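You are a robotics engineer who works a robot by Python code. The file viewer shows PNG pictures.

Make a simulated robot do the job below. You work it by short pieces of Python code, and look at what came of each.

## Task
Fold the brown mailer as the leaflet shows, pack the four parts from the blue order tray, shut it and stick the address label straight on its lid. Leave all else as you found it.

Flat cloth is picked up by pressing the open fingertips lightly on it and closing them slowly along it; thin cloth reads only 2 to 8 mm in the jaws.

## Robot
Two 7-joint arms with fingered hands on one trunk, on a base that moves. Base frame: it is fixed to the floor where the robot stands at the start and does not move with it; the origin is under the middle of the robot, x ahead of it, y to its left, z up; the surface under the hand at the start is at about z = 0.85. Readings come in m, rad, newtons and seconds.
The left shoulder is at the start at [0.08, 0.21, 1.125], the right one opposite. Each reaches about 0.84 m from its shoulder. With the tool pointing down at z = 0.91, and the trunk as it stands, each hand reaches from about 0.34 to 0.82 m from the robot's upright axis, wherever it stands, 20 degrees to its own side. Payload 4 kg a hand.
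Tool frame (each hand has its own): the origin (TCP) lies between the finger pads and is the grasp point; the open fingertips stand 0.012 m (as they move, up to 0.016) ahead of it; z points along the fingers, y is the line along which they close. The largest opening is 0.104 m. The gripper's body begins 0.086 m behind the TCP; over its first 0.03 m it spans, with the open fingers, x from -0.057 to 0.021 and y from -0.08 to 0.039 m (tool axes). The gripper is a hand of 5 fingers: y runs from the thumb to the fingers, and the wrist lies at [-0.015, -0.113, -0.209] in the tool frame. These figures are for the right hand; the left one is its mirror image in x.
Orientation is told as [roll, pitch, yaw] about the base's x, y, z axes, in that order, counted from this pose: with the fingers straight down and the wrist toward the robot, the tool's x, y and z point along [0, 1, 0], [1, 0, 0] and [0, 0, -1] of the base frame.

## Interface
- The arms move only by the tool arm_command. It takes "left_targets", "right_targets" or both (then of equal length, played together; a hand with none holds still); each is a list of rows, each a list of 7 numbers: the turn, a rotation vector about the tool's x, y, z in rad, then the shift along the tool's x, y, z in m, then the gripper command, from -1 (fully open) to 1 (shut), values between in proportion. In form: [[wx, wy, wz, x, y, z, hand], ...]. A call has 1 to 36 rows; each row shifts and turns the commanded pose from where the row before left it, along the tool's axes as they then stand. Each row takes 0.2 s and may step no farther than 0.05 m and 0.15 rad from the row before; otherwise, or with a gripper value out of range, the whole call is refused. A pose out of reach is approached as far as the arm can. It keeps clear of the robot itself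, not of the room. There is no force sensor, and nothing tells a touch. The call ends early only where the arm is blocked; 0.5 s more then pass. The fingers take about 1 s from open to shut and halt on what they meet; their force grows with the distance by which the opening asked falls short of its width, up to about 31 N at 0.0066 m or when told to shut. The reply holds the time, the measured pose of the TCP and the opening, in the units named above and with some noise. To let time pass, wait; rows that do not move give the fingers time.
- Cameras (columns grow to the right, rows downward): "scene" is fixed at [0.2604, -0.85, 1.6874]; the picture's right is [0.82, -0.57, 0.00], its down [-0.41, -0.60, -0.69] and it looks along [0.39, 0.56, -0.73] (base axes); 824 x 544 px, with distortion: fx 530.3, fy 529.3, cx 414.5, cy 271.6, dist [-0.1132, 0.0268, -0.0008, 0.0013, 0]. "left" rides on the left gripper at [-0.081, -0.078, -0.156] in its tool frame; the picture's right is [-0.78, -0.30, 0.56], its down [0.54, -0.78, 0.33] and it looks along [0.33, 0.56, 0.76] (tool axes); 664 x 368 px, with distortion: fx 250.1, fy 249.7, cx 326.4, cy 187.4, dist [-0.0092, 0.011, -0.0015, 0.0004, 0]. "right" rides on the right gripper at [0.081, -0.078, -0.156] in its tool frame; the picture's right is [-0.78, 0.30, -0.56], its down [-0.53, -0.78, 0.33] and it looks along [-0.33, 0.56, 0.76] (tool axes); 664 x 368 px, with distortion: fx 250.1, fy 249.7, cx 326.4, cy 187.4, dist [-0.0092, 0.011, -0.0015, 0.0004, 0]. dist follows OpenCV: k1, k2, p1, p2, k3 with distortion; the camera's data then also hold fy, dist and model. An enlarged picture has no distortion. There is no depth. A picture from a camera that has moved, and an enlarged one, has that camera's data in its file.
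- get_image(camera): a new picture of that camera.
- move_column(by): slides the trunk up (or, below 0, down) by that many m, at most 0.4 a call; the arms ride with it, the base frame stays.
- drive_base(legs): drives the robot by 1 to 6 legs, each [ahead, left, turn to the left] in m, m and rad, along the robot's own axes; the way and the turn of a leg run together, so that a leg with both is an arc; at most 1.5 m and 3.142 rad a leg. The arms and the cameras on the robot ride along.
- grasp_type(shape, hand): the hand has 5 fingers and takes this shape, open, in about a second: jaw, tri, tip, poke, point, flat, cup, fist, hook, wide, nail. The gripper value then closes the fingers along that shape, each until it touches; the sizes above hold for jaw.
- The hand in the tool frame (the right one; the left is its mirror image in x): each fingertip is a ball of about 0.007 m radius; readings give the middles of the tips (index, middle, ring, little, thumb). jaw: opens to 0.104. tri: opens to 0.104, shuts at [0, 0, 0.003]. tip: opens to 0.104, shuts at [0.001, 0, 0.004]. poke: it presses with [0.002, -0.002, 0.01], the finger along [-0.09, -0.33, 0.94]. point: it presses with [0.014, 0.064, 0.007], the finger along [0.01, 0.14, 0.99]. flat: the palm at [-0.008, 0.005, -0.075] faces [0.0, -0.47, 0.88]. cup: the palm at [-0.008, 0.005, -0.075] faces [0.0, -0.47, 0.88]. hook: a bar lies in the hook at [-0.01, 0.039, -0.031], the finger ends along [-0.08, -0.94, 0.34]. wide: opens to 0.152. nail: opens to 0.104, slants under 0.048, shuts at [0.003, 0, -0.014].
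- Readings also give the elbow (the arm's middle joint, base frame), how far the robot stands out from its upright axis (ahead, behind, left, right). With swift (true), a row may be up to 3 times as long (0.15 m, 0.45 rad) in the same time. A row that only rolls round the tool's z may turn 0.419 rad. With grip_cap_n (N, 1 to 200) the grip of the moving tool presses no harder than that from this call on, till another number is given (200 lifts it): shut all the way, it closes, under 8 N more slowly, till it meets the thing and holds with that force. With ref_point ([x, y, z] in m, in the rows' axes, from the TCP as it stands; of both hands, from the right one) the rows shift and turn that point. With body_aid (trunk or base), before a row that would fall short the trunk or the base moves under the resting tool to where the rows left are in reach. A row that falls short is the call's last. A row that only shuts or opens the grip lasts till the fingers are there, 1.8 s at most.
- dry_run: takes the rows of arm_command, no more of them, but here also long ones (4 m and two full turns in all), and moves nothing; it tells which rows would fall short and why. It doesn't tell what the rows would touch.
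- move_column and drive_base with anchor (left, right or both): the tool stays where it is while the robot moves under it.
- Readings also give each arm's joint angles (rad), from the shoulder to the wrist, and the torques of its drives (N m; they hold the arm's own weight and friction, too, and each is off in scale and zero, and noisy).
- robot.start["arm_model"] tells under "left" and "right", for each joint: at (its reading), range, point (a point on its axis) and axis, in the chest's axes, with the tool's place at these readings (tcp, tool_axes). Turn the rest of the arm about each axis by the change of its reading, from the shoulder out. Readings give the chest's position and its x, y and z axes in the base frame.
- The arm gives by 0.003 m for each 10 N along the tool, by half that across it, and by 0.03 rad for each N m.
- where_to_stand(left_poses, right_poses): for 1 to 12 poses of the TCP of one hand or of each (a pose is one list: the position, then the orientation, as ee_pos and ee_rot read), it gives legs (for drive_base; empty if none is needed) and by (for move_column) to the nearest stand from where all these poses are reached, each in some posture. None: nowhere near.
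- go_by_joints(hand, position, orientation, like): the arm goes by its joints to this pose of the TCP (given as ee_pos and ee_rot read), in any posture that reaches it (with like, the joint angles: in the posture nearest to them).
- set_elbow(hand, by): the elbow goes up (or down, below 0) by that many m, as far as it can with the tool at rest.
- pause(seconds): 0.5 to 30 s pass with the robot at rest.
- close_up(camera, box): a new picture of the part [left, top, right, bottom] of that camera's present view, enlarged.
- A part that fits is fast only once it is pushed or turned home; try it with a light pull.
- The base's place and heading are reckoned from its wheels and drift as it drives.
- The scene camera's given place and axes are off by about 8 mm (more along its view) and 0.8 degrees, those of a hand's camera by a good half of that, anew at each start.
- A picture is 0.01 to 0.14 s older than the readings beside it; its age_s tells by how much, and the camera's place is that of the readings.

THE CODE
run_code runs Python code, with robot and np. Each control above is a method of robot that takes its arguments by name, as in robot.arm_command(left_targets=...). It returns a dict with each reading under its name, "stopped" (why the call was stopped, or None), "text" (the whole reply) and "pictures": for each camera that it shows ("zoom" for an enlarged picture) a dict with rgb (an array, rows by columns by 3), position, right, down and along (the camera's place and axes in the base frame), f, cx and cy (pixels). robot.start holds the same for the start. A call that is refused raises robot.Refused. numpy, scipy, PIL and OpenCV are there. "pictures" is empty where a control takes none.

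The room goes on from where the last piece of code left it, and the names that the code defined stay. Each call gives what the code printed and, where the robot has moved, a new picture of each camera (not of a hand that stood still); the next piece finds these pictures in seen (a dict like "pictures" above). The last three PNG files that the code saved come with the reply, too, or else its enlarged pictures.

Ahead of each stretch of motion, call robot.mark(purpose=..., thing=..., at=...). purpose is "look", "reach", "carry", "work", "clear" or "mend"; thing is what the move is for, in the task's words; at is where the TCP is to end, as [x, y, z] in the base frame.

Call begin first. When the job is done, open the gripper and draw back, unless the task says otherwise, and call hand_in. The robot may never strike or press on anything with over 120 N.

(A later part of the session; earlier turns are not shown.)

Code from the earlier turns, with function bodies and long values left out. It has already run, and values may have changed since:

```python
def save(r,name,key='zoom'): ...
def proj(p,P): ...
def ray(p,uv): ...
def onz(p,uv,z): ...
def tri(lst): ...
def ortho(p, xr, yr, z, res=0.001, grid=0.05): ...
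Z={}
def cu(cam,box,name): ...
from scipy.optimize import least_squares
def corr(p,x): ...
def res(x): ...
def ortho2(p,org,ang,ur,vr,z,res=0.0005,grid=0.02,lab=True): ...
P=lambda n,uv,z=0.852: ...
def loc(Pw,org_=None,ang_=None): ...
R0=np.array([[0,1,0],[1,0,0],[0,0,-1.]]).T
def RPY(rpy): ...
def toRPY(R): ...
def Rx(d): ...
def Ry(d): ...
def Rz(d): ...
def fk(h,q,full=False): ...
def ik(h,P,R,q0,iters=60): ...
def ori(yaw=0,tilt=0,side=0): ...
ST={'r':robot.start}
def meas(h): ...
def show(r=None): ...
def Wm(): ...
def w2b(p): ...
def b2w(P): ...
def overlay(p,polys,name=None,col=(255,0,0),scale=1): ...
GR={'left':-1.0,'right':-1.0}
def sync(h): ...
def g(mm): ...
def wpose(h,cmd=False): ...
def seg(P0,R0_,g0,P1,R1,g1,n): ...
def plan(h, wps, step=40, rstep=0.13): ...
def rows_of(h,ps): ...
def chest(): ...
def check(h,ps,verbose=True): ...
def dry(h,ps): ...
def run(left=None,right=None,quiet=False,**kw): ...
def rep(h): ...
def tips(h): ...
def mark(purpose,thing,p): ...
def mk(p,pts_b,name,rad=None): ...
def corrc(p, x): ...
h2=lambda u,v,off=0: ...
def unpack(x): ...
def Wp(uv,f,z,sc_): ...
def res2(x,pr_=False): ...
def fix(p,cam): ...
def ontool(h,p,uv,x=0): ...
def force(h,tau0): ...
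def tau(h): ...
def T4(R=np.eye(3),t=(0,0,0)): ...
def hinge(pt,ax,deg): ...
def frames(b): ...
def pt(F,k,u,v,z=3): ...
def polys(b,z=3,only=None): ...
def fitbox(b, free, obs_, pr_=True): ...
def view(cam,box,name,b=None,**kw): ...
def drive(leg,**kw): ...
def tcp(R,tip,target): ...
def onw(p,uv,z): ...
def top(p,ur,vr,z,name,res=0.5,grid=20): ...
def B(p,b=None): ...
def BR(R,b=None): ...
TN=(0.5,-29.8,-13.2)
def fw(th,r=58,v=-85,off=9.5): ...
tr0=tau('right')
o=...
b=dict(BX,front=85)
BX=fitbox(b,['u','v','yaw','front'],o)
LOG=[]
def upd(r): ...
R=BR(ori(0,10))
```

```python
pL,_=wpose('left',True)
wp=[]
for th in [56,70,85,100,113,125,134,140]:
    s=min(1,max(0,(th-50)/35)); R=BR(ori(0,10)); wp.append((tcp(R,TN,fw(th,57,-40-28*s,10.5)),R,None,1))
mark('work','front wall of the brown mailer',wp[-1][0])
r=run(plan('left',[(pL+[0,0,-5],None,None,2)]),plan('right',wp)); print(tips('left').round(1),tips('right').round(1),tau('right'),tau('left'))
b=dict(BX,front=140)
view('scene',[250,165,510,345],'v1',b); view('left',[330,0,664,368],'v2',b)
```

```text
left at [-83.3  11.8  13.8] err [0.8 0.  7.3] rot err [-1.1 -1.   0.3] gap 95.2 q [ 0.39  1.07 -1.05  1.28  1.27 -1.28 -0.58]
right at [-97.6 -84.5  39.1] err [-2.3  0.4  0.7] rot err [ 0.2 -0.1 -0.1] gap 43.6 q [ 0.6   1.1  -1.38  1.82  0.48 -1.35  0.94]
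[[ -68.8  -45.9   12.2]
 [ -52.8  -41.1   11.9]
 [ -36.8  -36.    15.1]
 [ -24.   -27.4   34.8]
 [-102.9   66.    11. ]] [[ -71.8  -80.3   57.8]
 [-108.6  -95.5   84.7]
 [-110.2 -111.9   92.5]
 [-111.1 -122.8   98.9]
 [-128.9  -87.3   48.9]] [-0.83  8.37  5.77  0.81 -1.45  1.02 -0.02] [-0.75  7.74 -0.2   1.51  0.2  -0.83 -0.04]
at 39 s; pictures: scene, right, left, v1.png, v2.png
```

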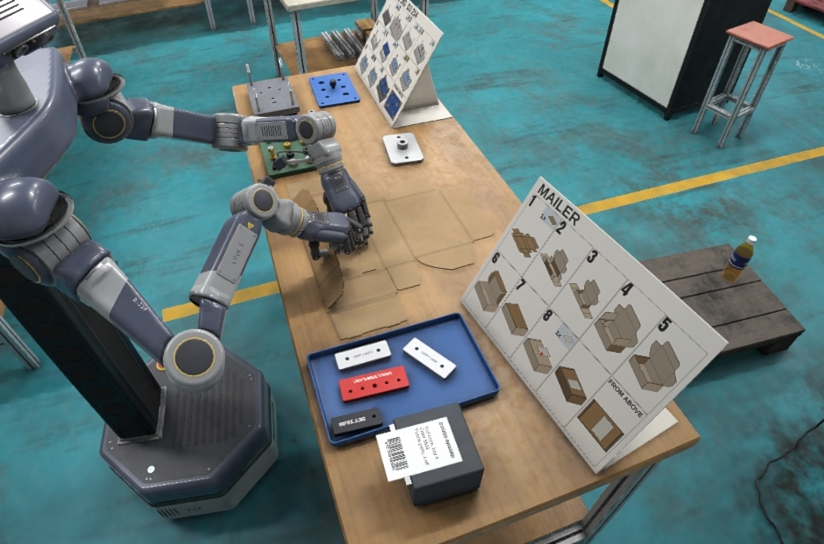

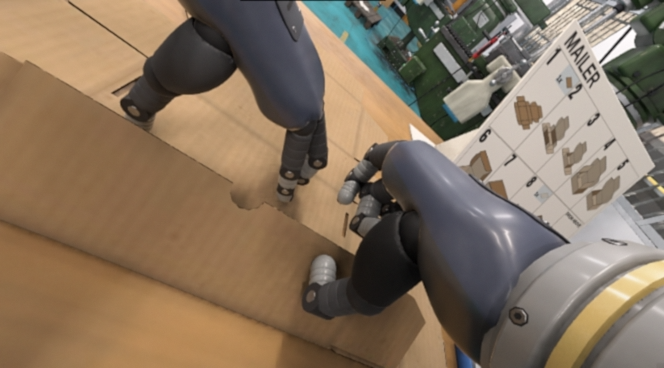

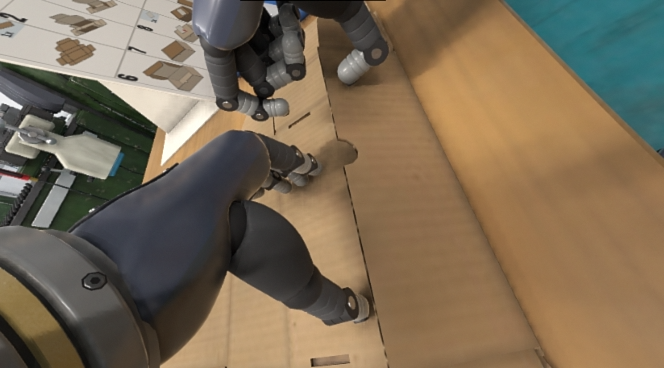

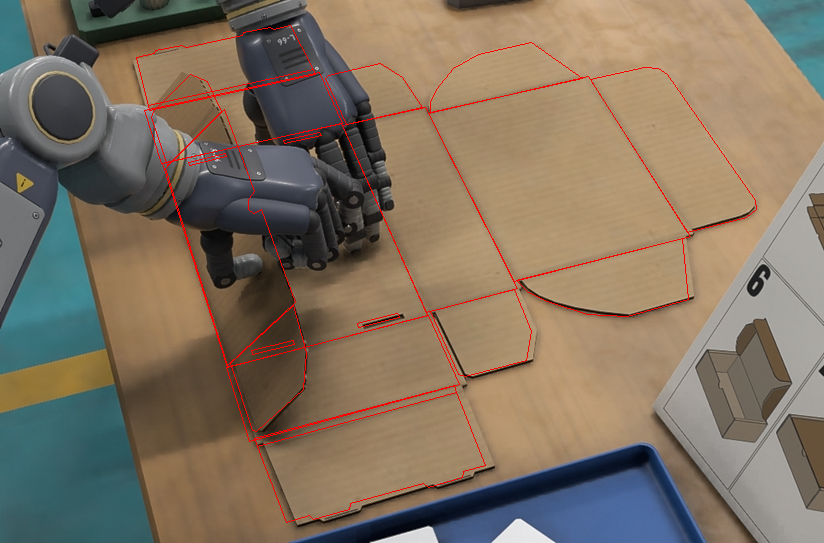

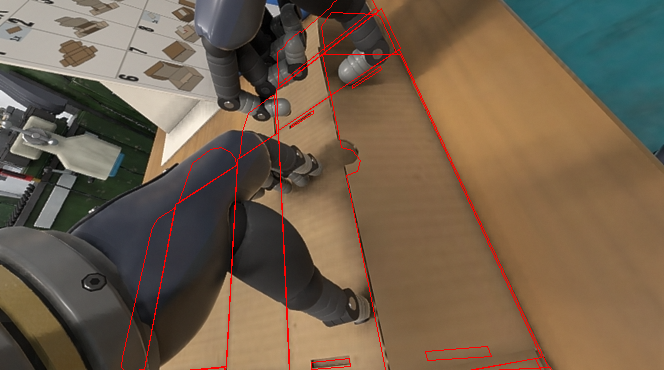

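```python
BX.update(u=-97.5,v=-18,yaw=9.5)
R=BR(ori(0,10))
wp=[(tcp(R,TN,fw(th,57,-68,10.5)),R,None,1) for th in [128,112,96,80,66]]
mark('clear','front wall of the brown mailer',wp[-1][0])
r=run(None,plan('right',wp)); print(tau('right'))
view('scene',[250,165,510,345],'v1'); view('right',[0,60,380,300],'v3'); view('left',[330,0,664,368],'v2')
```

```text
right at [-162.6  -99.3   47.6] err [-1.8 -1.2  6.1] rot err [ 0.1 -0.6 -0.1] gap 43.6 q [ 0.74  1.05 -1.46  2.08  0.44 -1.45  0.99]
[-1.08  4.5   1.6  -0.01  0.63 -0.56 -0.13]
at 44 s; pictures: scene, right, v1.png, v3.png, v2.png
```

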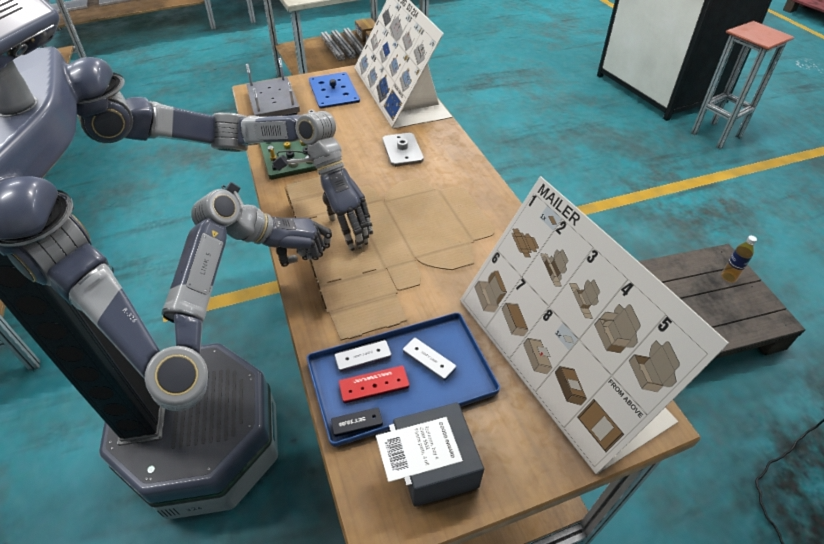

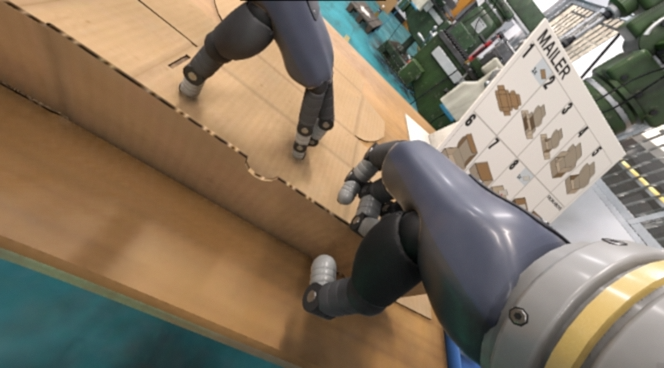

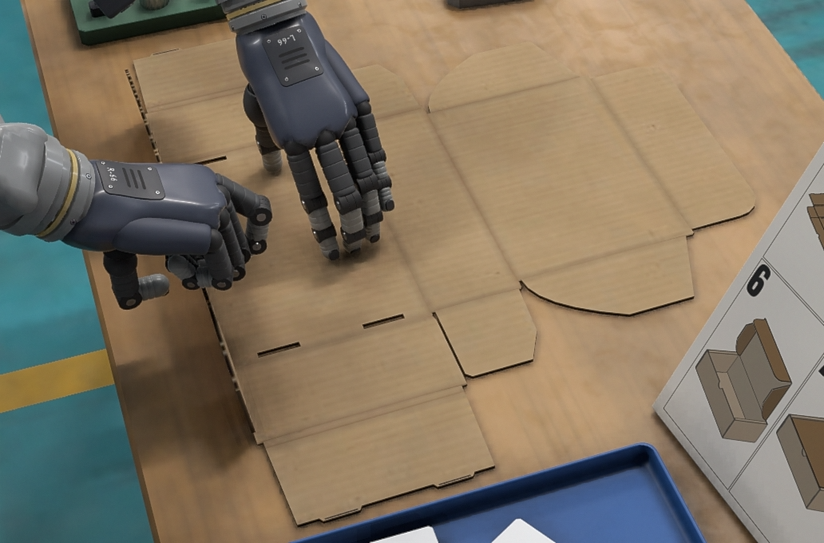

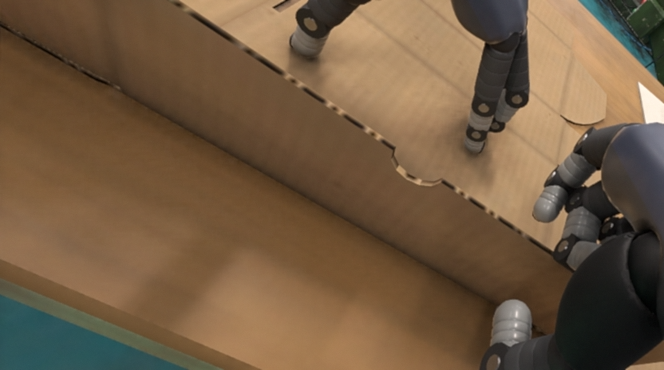

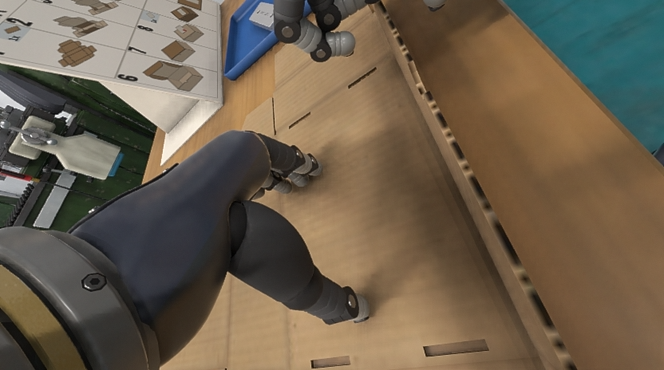

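```python
pR,_=wpose('right',True)
mark('clear','front wall of the brown mailer',(-40,-170,140))
r=run(None,plan('right',[(pR+[0,0,20],None,None,1),(pR+[0,-5,50],None,None,1),((-40,-170,140),ori(12,10),None,5)])); print(tau('right'))
view('scene',[250,165,510,345],'v1'); view('left',[330,0,664,368],'v2')
```

```text
right at [ -40.7 -169.2  138.7] err [-0.7  0.8 -1.3] rot err [ 0.2 -0.2  0.1] gap 43.6 q [ 0.71  1.31 -1.12  1.64  0.87 -1.31  0.55]
[-1.36  9.77  5.49  1.38 -0.5   0.93 -0.05]
at 49 s; pictures: scene, right, v1.png, v2.png
```

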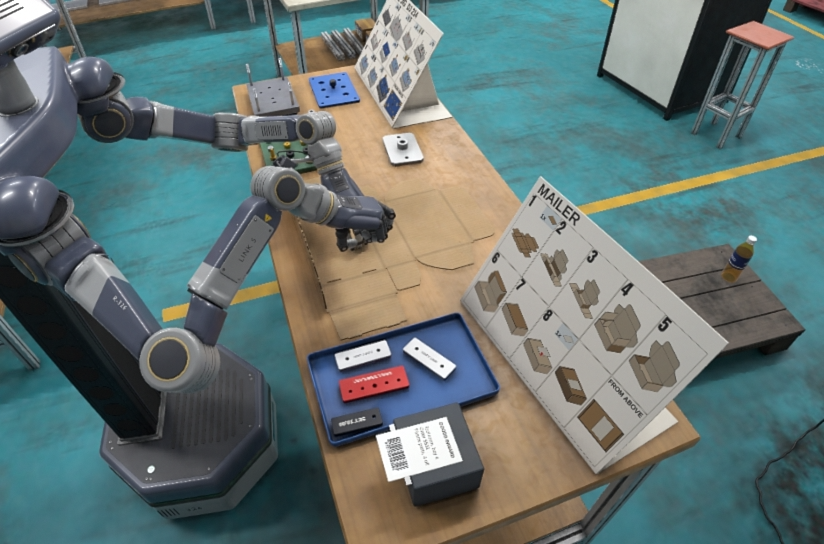

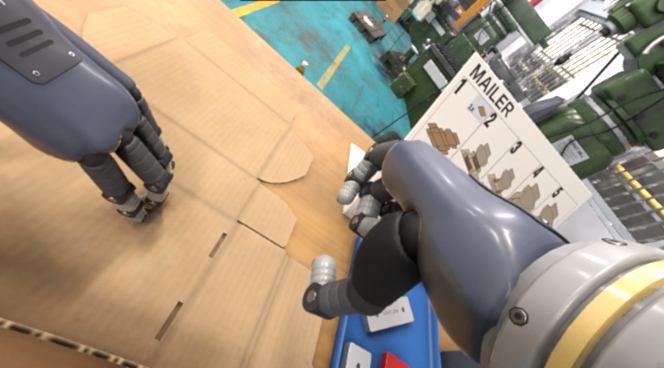

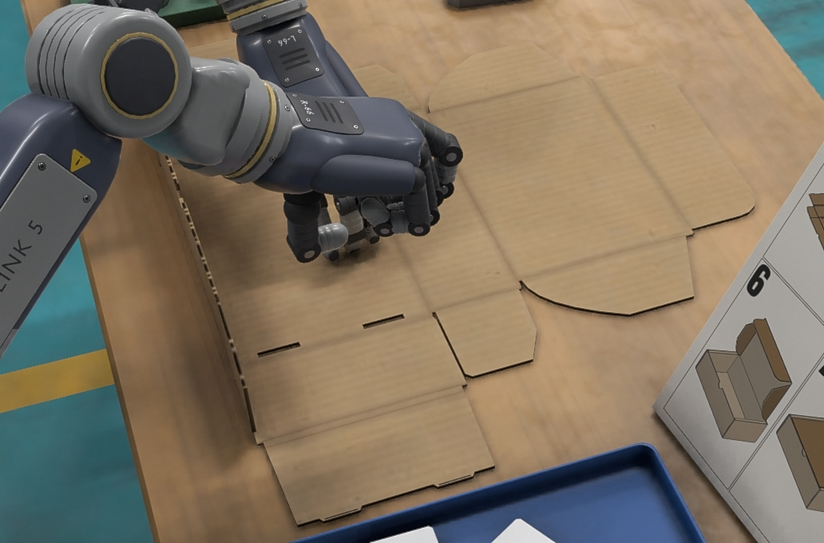

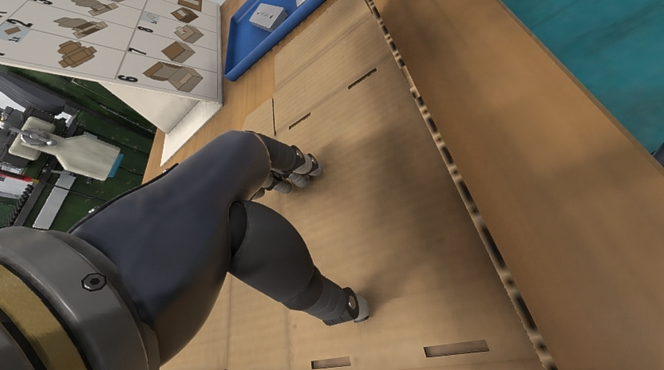

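```python
def fitbox(b,free,obs_,pr_=True):
    # (picture, uv, panel, point) or (picture, uv, panel, point, point) for a point on a line
    def f(x):
        bb=dict(b); bb.update(zip(free,x)); F=frames(bb); r=[]
        for o in obs_:
            p,uv,k=o[:3]; a=proj(p,w2b(pt(F,k,*o[3])))
            if len(o)==4: r+=list(a-uv)
            else:
                c=proj(p,w2b(pt(F,k,*o[4]))); t=(c-a)/np.linalg.norm(c-a); d=np.array(uv)-a; r+=[t[0]*d[1]-t[1]*d[0],0]
        return np.array(r)
    s=least_squares(f,[b[k] for k in free]); bb=dict(b); bb.update(zip(free,[float(v) for v in s.x]))
    if pr_: print({k:round(bb[k],1) for k in free},'res',np.abs(s.fun).reshape(-1,2).max(1).round(1))
    return bb
top_e=((-145.3,-60,1.5),(-145.3,60,1.5))
o=[(Z['v1'],(297,524),'iR',(-68.4,-262)),(Z['v1'],(495,466),'iR',(68.4,-262)),(Z['v1'],(279,349),'base',(-39.3,-109)),(Z['v1'],(383,321),'base',(39.3,-109)),(Z['v1'],(694,296),'wR',(261,-166.7)),
(Z['v2'],(456,348),'base',(-39.3,109)),(Z['v2'],(331,363),'base',(39.3,109)),
(Z['v2'],(452,168),'front')+top_e,(Z['v2'],(540,345),'front')+top_e,(Z['v1'],(209,280),'front')+top_e,(Z['v1'],(172,175),'front')+top_e]
BX=fitbox(dict(BX,front=92),['u','v','yaw','front'],o)
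for n in ('v1','v2'): overlay(Z[n],polys(BX),n+'.png')
```

```text
{'u': -97.7, 'v': -17.6, 'yaw': 9.6, 'front': 89.5} res [1.1 1.9 0.6 0.8 1.3 1.3 1.5 1.4 0.7 2.6 2.8]
at 49 s; pictures: v1.png, v2.png
```

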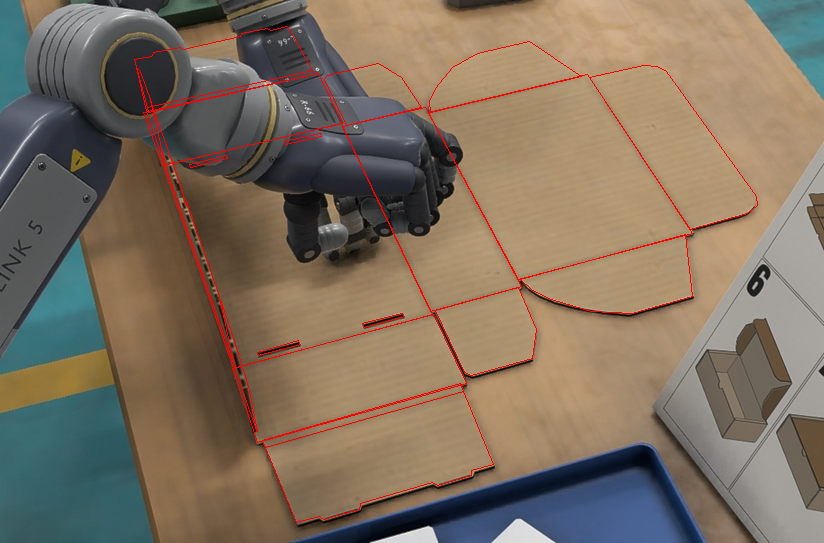

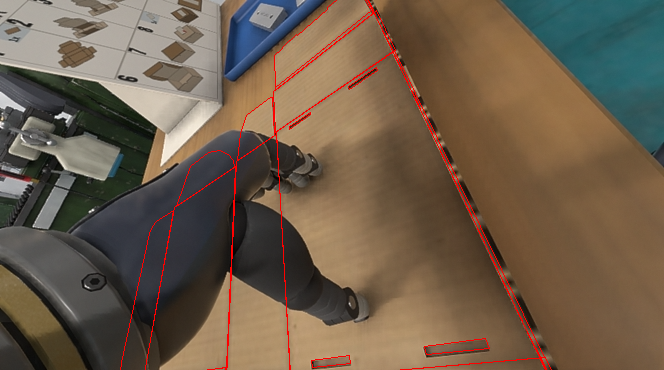

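```python
pL,_=wpose('left',True)
gp=B((-74.5,65,57)); RG=BR(ori(0))
mark('reach','front wall of the brown mailer',gp)
pl=plan('left',[(pL+[0,0,30],None,None,2),(pL+[-15,15,85],BR(ori(-62)),g(85),2),(gp+[0,0,48],RG,g(40),8),(gp,None,g(30),3)])
check('left',pl)
b2=dict(BX); n_=np.array([np.cos(np.radians(8.5)),np.sin(np.radians(8.5))]); b2['u']-=124*n_[0]; b2['v']-=124*n_[1]; b2['yaw']=8.5
gp2=B((-74.5,65,57),b2); gp3=B((-74.5-10,65,45),b2)
tmp=plan('left',[(gp+[0,0,48],RG,None),(gp,RG,None),(gp2,BR(ori(0),b2),None),(gp3,None,None)]); check('left',tmp); dry('left',tmp)
r=run(pl)
view('left',[200,60,560,368],'v2',BX)
```

```text
left ik worst 0.0 end q [ 0.33  1.12 -1.28  1.9   0.52 -1.9   1.35]
left ik worst 0.0001 end q [ 0.18  1.42 -1.61  2.22  0.86 -1.98  2.06]
left dry: every row is in reach
left fingertips at the last pose, as now bent (base frame): [[0.491, 0.058, 0.891], [0.495, 0.074, 0.891], [0.501, 0.091, 0.894], [0.502, 0.106, 0.913], [0.382, 0.094, 0.893]]
left at [-183.9   34.4   56.1] err [-1.8  0.3 -0.9] rot err [-0.2  0.1 -0.1] gap 29.2 q [ 0.37  1.27 -1.38  1.92  0.67 -1.84  1.48]
at 54 s; pictures: scene, left, v2.png
```

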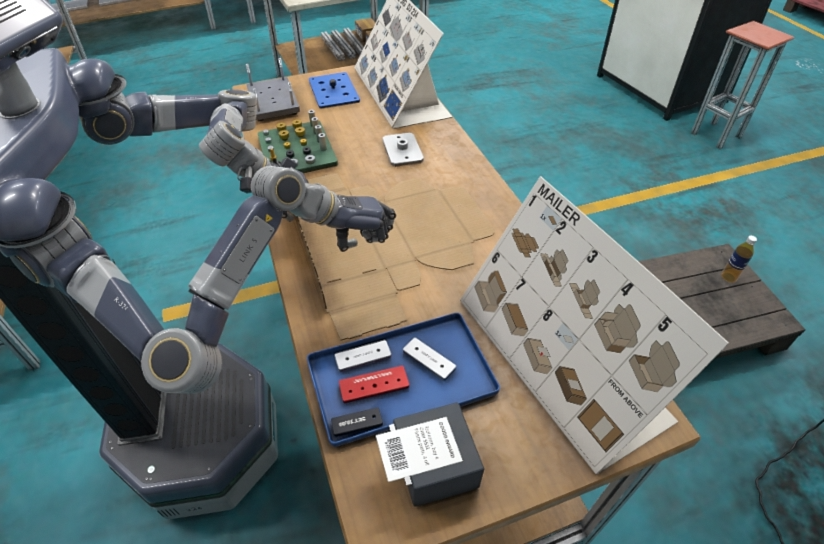

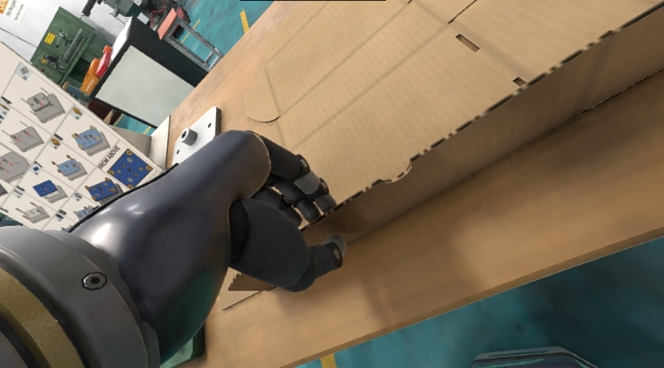

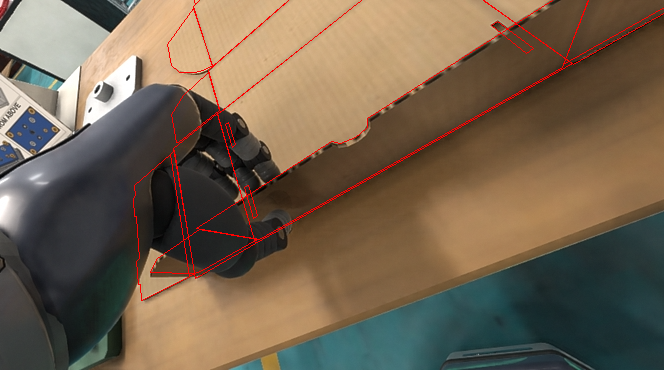

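```python
mark('carry','brown mailer',gp3)
r=run(plan('left',[(None,None,1,1)]),grip_cap_n=18)
ss=[0.06,0.2,0.4,0.6,0.8,0.94,1.0]
pl=plan('left',[(gp+(gp2-gp)*s,Rz(-1.1*s)@RG,None,1) for s in ss]+[(gp3,None,None,3)])
r=run(pl); print(tau('left'))
BX=dict(b2)
view('scene',[215,165,475,360],'v1',BX); view('right',[0,0,420,368],'v3',BX)
```

```text
left at [-183.9   34.4   56.3] err [-1.9  0.4 -0.7] rot err [-0.1  0.1 -0.2] gap 0.1 q [ 0.37  1.27 -1.38  1.92  0.68 -1.84  1.48]
left at [-315.7   15.6   46.7] err [-2.2 -0.3  1.7] rot err [-0.3 -0.2 -0.1] gap 0.1 q [ 0.16  1.6  -1.68  2.24  1.   -1.86  2.19]
[ 0.85  7.77  3.78  0.32 -0.42 -0.21 -0.13]
at 58 s; pictures: scene, left, v1.png, v3.png
```

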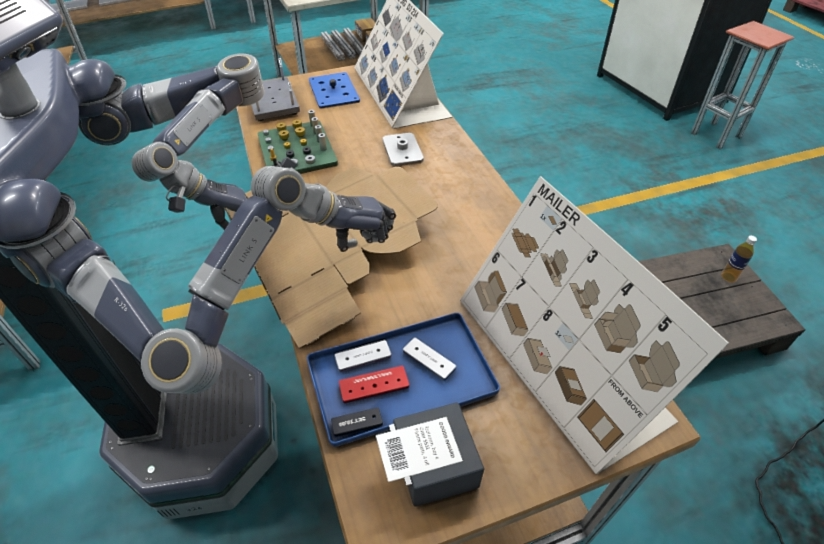

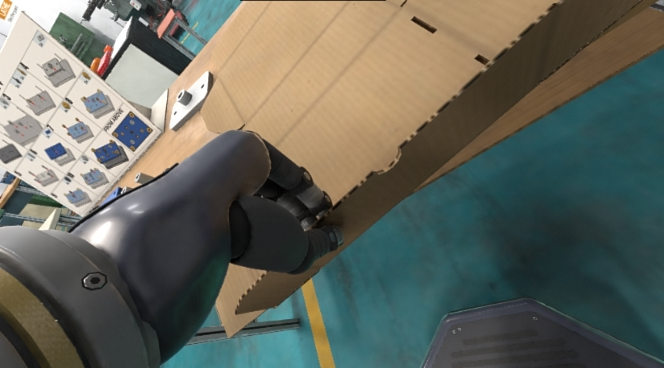

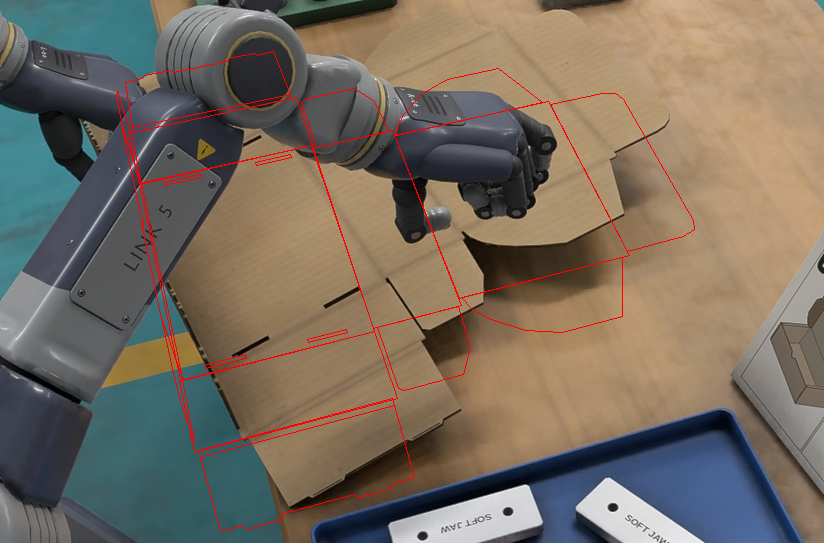

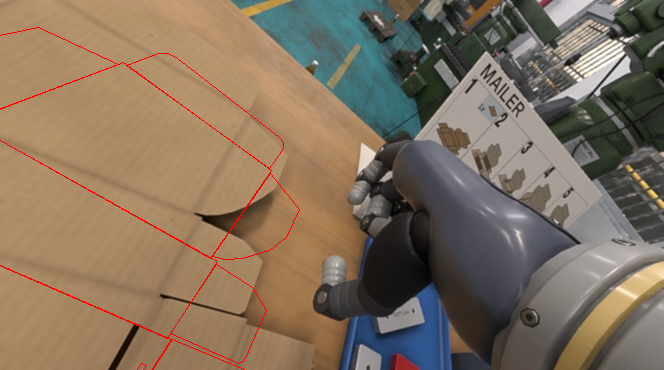

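```python
_fr=frames
def frames(b):
    F=_fr(dict(b,u=0,v=0,yaw=0,z=0)); T=T4(Rz(b['yaw'])@Ry(-b.get('pitch',0))@Rx(b.get('roll',0)),(b['u'],b['v'],b['z']))
    return {k:T@M for k,M in F.items()}
BX['pitch']=0;BX['roll']=0
view('scene',[215,165,475,360],'v1'); view('left',[180,0,600,368],'v2')
o=[(Z['v1'],(291,506),'iR',(-68.4,-262)),(Z['v1'],(461,408),'iR',(68.4,-262)),(Z['v1'],(251,345),'base',(-39.3,-109)),(Z['v1'],(342,298),'base',(39.3,-109)),(Z['v1'],(623,213),'wR',(261,-166.7)),(Z['v1'],(388,279),'base',(76.5,-113.5)),(Z['v1'],(465,233),'lid',(147,-105.5)),(Z['v1'],(611,156),'lid',(290,-103)),(Z['v1'],(483,302),'ebR',(127.5,-182.3)),(Z['v1'],(569,10),'tuck',(290,100.5),(340,100)),
(Z['v3'],(162,295),'ebR',(77.8,-113.5)) ]
o=o[:-2]+[(Z['v3'],(199,214),'lid',(147,-105.5)),(Z['v3'],(162,295),'base',(76.5,-113.5)),(Z['v3'],(314,344),'iR',(68.4,-262))]
b=fitbox(dict(BX,pitch=10,z=5),['u','v','yaw','z','pitch','roll','back'],o)
for n in ('v1','v2','v3'): overlay(Z[n],polys(b),n+'.png')
```

```text
{'u': -221.4, 'v': -26.6, 'yaw': 19.1, 'z': 8.7, 'pitch': 9.3, 'roll': -1.7, 'back': -1.8} res [1.1 1.3 1.4 0.5 1.1 0.7 2.5 3.6 1.6 4.3 0.9 3. ]
at 58 s; pictures: v1.png, v2.png, v3.png
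```

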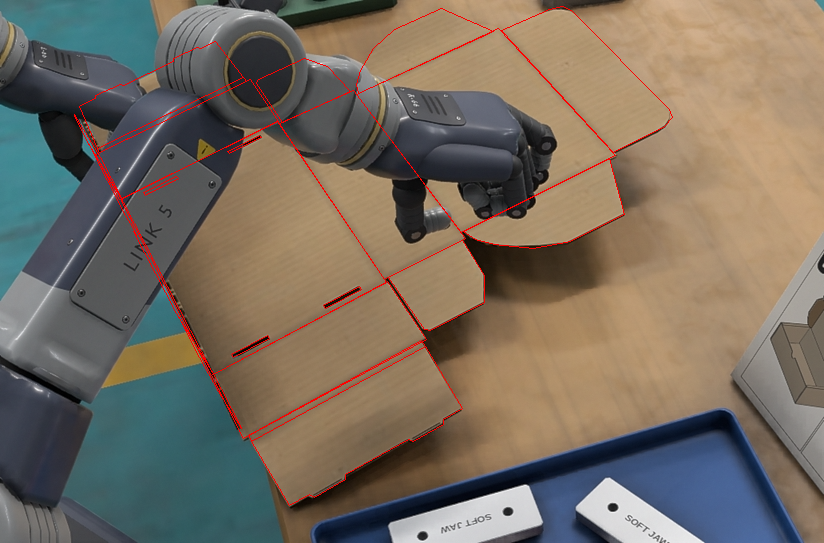

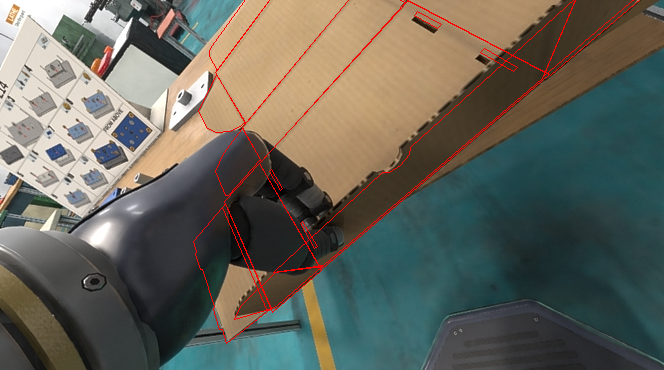

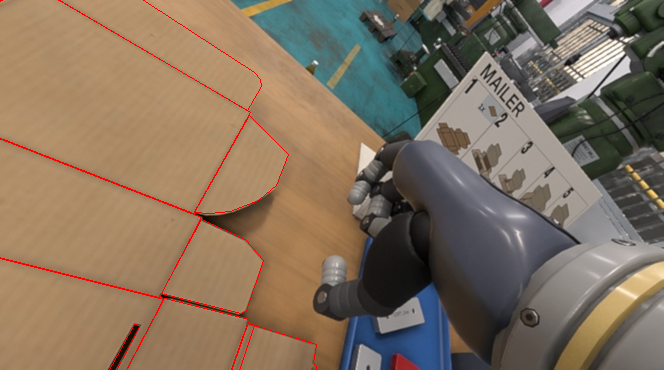

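```python
mark('carry','brown mailer',gp3+[4,3,0])
r=run(plan('left',[(gp3+[4,3,0],BR(ori(-10.5)),None,4)]))
mark('reach','lid of the brown mailer',(110,-55,50))
r=upd(robot.grasp_type(shape='hook',hand='right')); GR['right']=-1; print(np.array(r['right_fingertips'])*1000,r['right_finger_gap']); rep('right')
view('scene',[215,165,475,360],'v1'); view('scene',[320,185,410,265],'v4'); view('right',[0,0,420,368],'v3')
```

```text
left at [-310.7   20.3   45.1] err [-1.1  1.4  0.1] rot err [-0.2 -0.   0.2] gap 0.1 q [ 0.26  1.68 -1.73  2.3   0.96 -1.66  2.03]
[[  8.6  34.9 -15.7]
 [ -9.6  40.4  -7.7]
 [-28.6  32.9 -14.3]
 [-47.9  24.6 -29. ]
 [ 48.6  49.1 -41.9]] 0.0401
right at [ -40.7 -169.3  138.5] err [-0.7  0.7 -1.5] rot err [ 0.2 -0.2  0.1] gap 40.1 q [ 0.71  1.31 -1.12  1.64  0.88 -1.32  0.55]
at 61 s; pictures: scene, right, left, v1.png, v4.png, v3.png
```

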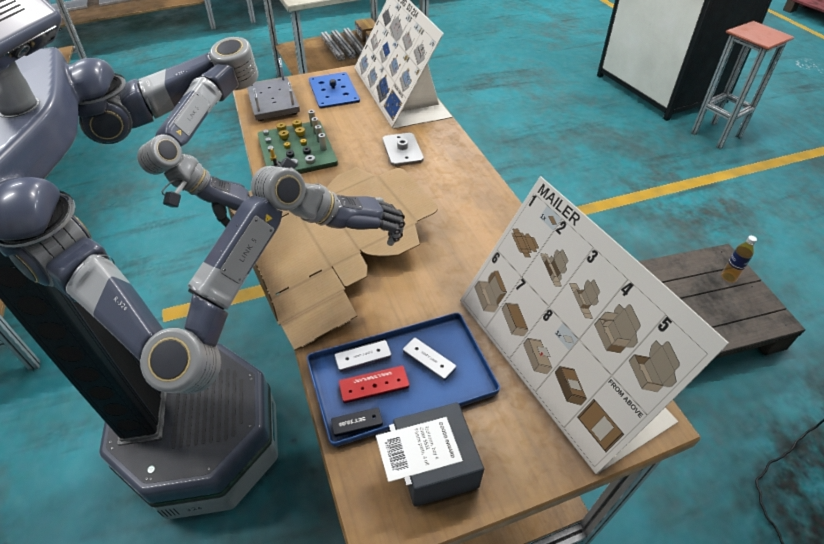

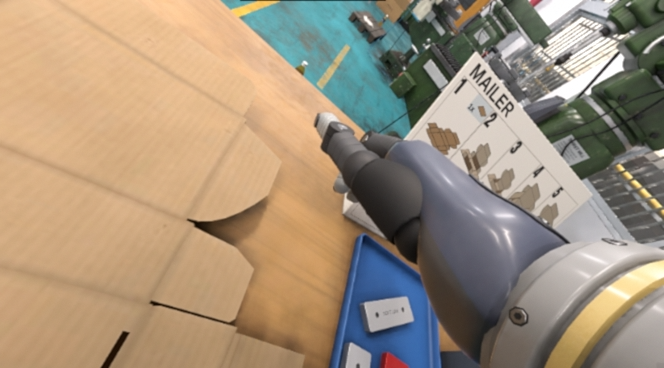

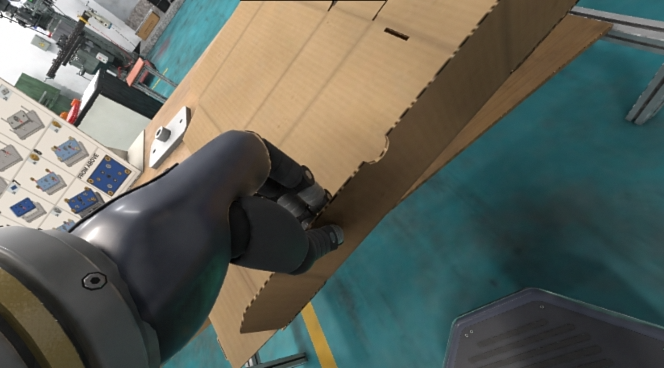

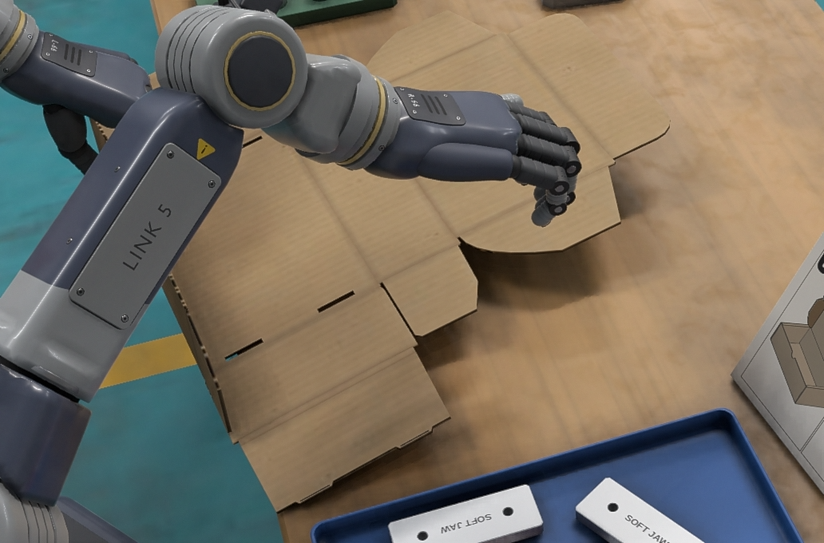

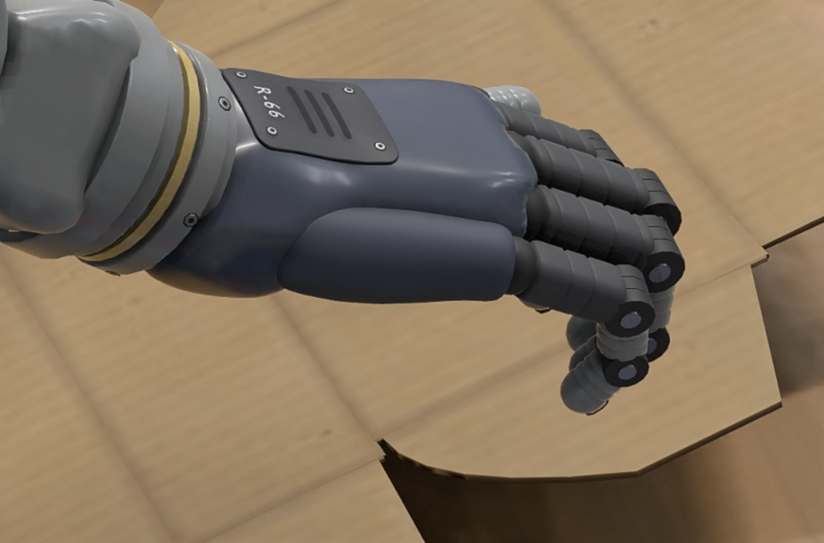

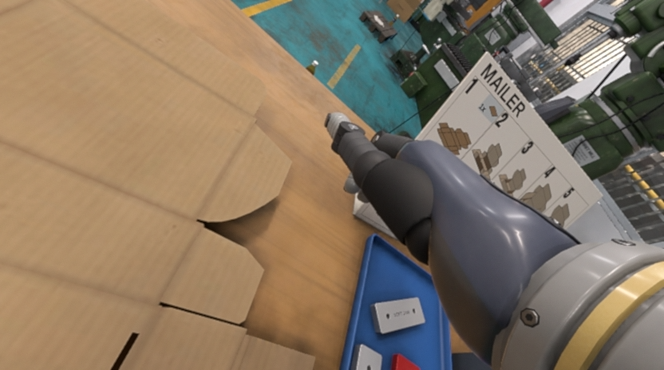

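```python
o=[(Z['v1'],(279,511),'iR',(-68.4,-262)),(Z['v1'],(451,417),'iR',(68.4,-262)),(Z['v1'],(244,349),'base',(-39.3,-109)),(Z['v1'],(336,301),'base',(39.3,-109)),(Z['v1'],(620,221),'wR',(261,-166.7)),(Z['v1'],(381,284),'base',(76.5,-113.5)),(Z['v1'],(459,238),'lid',(147,-105.5)),(Z['v1'],(611,160),'lid',(290,-103)),(Z['v1'],(477,308),'ebR',(127.5,-182.3)),
(Z['v3'],(198,220),'lid',(147,-105.5)),(Z['v3'],(160,303),'base',(76.5,-113.5)),(Z['v3'],(314,356),'iR',(68.4,-262))]
b=fitbox(b,['u','v','yaw','z','pitch','roll','back'],o)
view('left',[180,0,664,368],'v2',b); overlay(Z['v1'],polys(b),'v1.png')
F=frames(b)
for k,u,v in [('tuck',355,-70),('tuck',355,0),('base',-74.5,116),('base',-74.5,-116),('iL',-68,262),('iL',68,262),('iR',-68,-262),('iR',68,-262)]:
    p=pt(F,k,u,v,0); print(k,u,v,p.round(0),'inside edge',round(p[0]*n_[0]+p[1]*n_[1]+249.7))
for nm,uv,x in [('little PIP',(630,319),-54),('little DIP',(626,372),-54),('little tip',(585,390),-48),('ring PIP',(659,270),-35),('ring DIP',(650,345),-35),('little MCP',(525,265),-48)]:
    print(nm,ontool('right',Z['v4'],uv,x).round(0))
print(np.array(ST['r']['left_fingertips'])*1000)
```

```text
{'u': -224.1, 'v': -26.9, 'yaw': 17.7, 'z': 8.2, 'pitch': 9.9, 'roll': -1.2, 'back': -1.7} res [1.5 0.8 0.3 0.5 0.1 1.  1.  1.6 1.5 2.1 0.5 1.7]
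tuck 355 -70 [131.  13.  62.] inside edge 382
tuck 355 0 [110.  80.  61.] inside edge 371
base -74.5 116 [-329.   61.   -7.] inside edge -67
base -74.5 -116 [-259. -160.   -2.] inside edge -30
iL -68 262 [-367.  203.   -9.] inside edge -83
iL 68 262 [-239.  243.   14.] inside edge 49
iR -68 -262 [-209. -297.    2.] inside edge -1
iR 68 -262 [ -82. -256.   25.] inside edge 131
little PIP [-54.  47. -50.]
little DIP [-54.  42. -32.]
little tip [-48.  31. -25.]
ring PIP [-35.  62. -43.]
ring DIP [-35.  54. -17.]
little MCP [-48.  25. -78.]
[[ -5.7   8.1   3.6]
 [ 11.1   3.4   3.4]
 [ 26.8   0.6  -1.9]
 [ 41.6   3.3 -11.2]
 [ -1.   -6.    2.2]]
at 61 s; pictures: v2.png, v1.png
```

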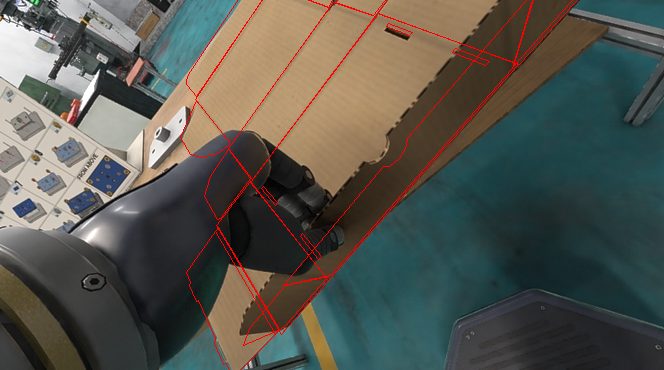

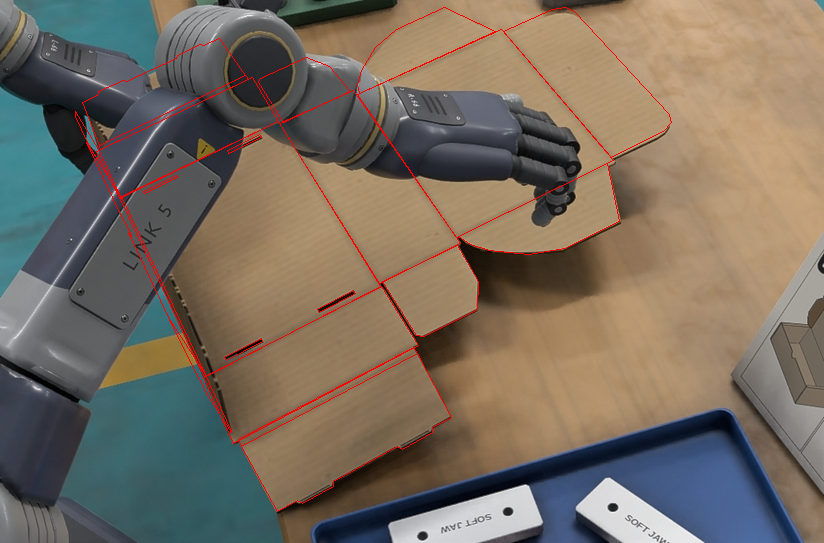

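```python
BT=dict(b); F=frames(BT)
IH=(8.6,34.9,-15.7)
def RHK(yaw,tilt=0): return Rz(yaw+10)@Ry(-tilt)@Rx(12)@R0
Rk=RHK(BT['yaw'],0)
e_out=pt(F,'tuck',355+16,-32,-14); e_in=pt(F,'tuck',355-10,-32,-12)
pr=plan('right',[(tcp(Rk,IH,e_out+[-10,-10,48]),Rk,None,7),(tcp(Rk,IH,e_out+[0,0,15]),None,None,2),(tcp(Rk,IH,e_out),None,None,1)])
pr2=plan('right',[(tcp(Rk,IH,e_out+[-10,-10,48]),Rk,None,7),(tcp(Rk,IH,e_out),None,None,3),(tcp(Rk,IH,e_in),None,None,3)])
w,qs=check('right',pr2); dry('right',pr2); print(e_out,e_in)
c,Rc=chest(); print(b2w(c+Rc@fk('right',qs[-1],True)[2][3]),b2w(ST['r']['left_elbow']),wpose('left')[0])
```

```text
right ik worst 0.0142 end q [-0.14  1.43 -0.99  0.25  1.28 -0.96 -0.16]
right dry: right hand would fall short: row 8, 9, 10 (row 8: joint 4 at its end (1 is at the shoulder); short by 0.017 m and 0.0 rad; another posture of the arm reaches the last pose; with body_aid the robot looks for a place from which the rows are in reach)
right fingertips at the last pose, as now bent (base frame): [[0.838, -0.066, 0.896], [0.844, -0.081, 0.886], [0.839, -0.102, 0.889], [0.831, -0.124, 0.899], [0.85, -0.03, 0.931]]
[137.03496655  54.21138183  49.69866659] [112.22631031  46.35995523  47.99993882]
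[-266.20488324 -195.88339997  221.65655141] [-276.06815054  293.43857326  313.6       ] [-310.6519353    20.19161201   45.1       ]
at 61 s; pictures: scene
```

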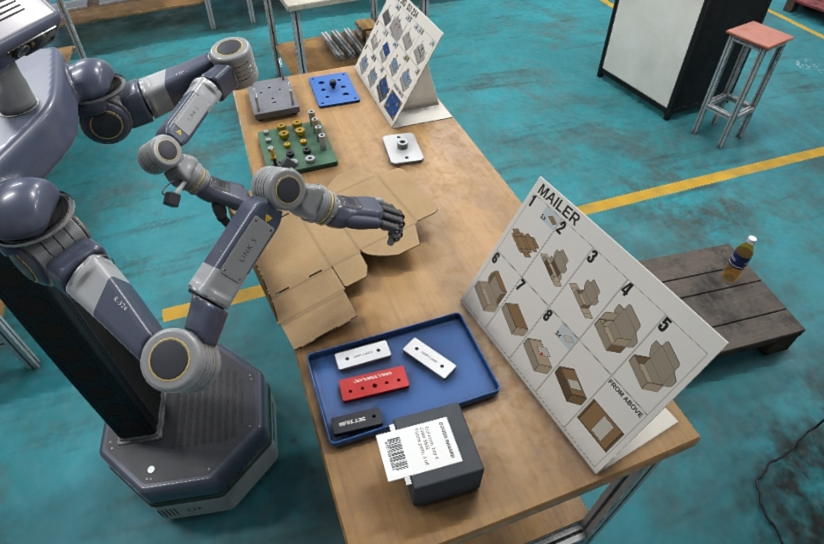

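```python
Rk=RHK(BT['yaw'],12)
e_out=pt(F,'tuck',355+16,-38,-14); e_in=pt(F,'tuck',355-10,-38,-12)
pr=plan('right',[(tcp(Rk,IH,e_out+[-14,-10,52]),Rk,None,7),(tcp(Rk,IH,e_out+[0,0,20]),None,None,2),(tcp(Rk,IH,e_out),None,None,1)])
w,qs=check('right',pr); rr=robot.dry_run(right_targets=rows_of('right',pr)); print(rr['text'][:300])
if 'every row' in rr['text']:
    r=run(None,pr); print(tips('right').round(1))
    view('scene',[370,165,480,245],'v1',BT); view('right',[150,40,450,260],'v3',BT)
```

```text
right ik worst 0.0002 end q [-0.09  1.34 -0.94  0.33  1.31 -0.74 -0.27]
every row is in reach
right fingertips at the last pose, as now bent (base frame): [[0.864, -0.074, 0.898], [0.872, -0.09, 0.889], [0.866, -0.111, 0.891], [0.856, -0.133, 0.898], [0.868, -0.039, 0.935]]
right at [113.7  30.3  26. ] err [-0.5  0.6  0.2] rot err [-0.3 -0.3  0.1] gap 40.1 q [-0.08  1.32 -0.91  0.37  1.25 -0.74 -0.24]
[[138.3  47.6  50.9]
 [149.5  35.1  41.3]
 [153.   16.5  41.9]
 [153.3  -7.6  50.9]
 [127.1  83.8  86.3]]
at 64 s; pictures: scene, right, v1.png, v3.png
```

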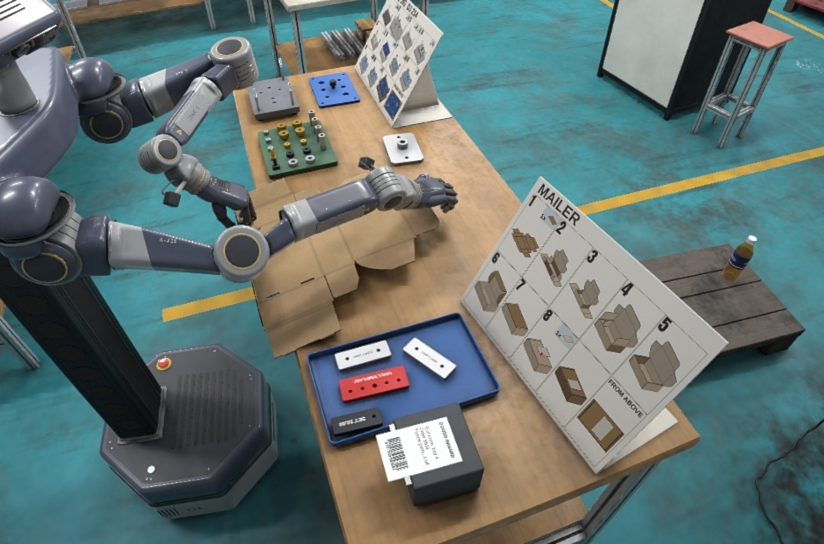

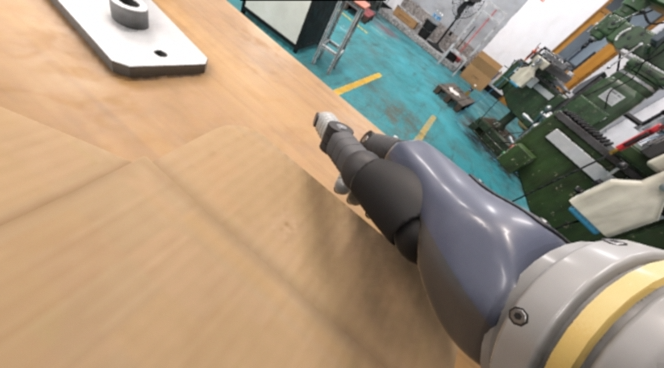

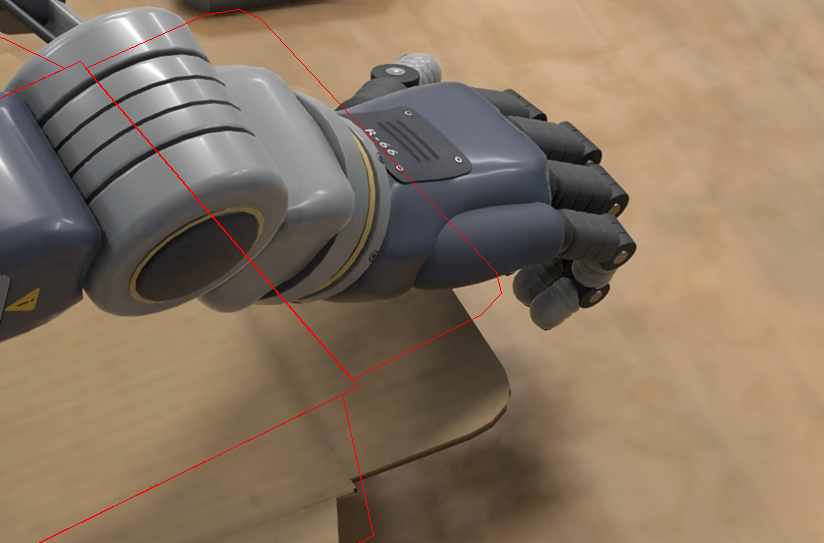

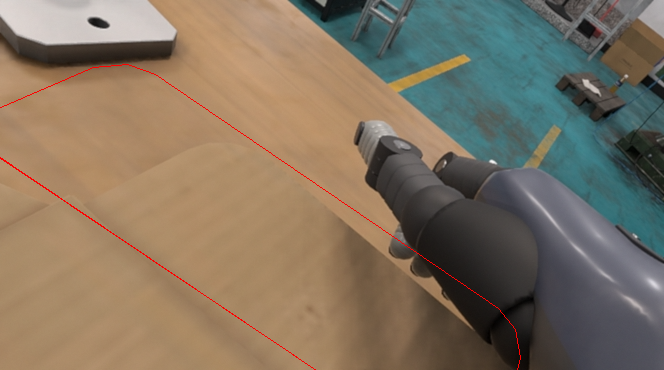

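```python
view('scene',[215,165,475,360],'v1'); view('right',[0,40,450,300],'v3'); view('scene',[350,185,470,280],'v4')
```

```text
at 64 s; pictures: v1.png, v3.png, v4.png
```

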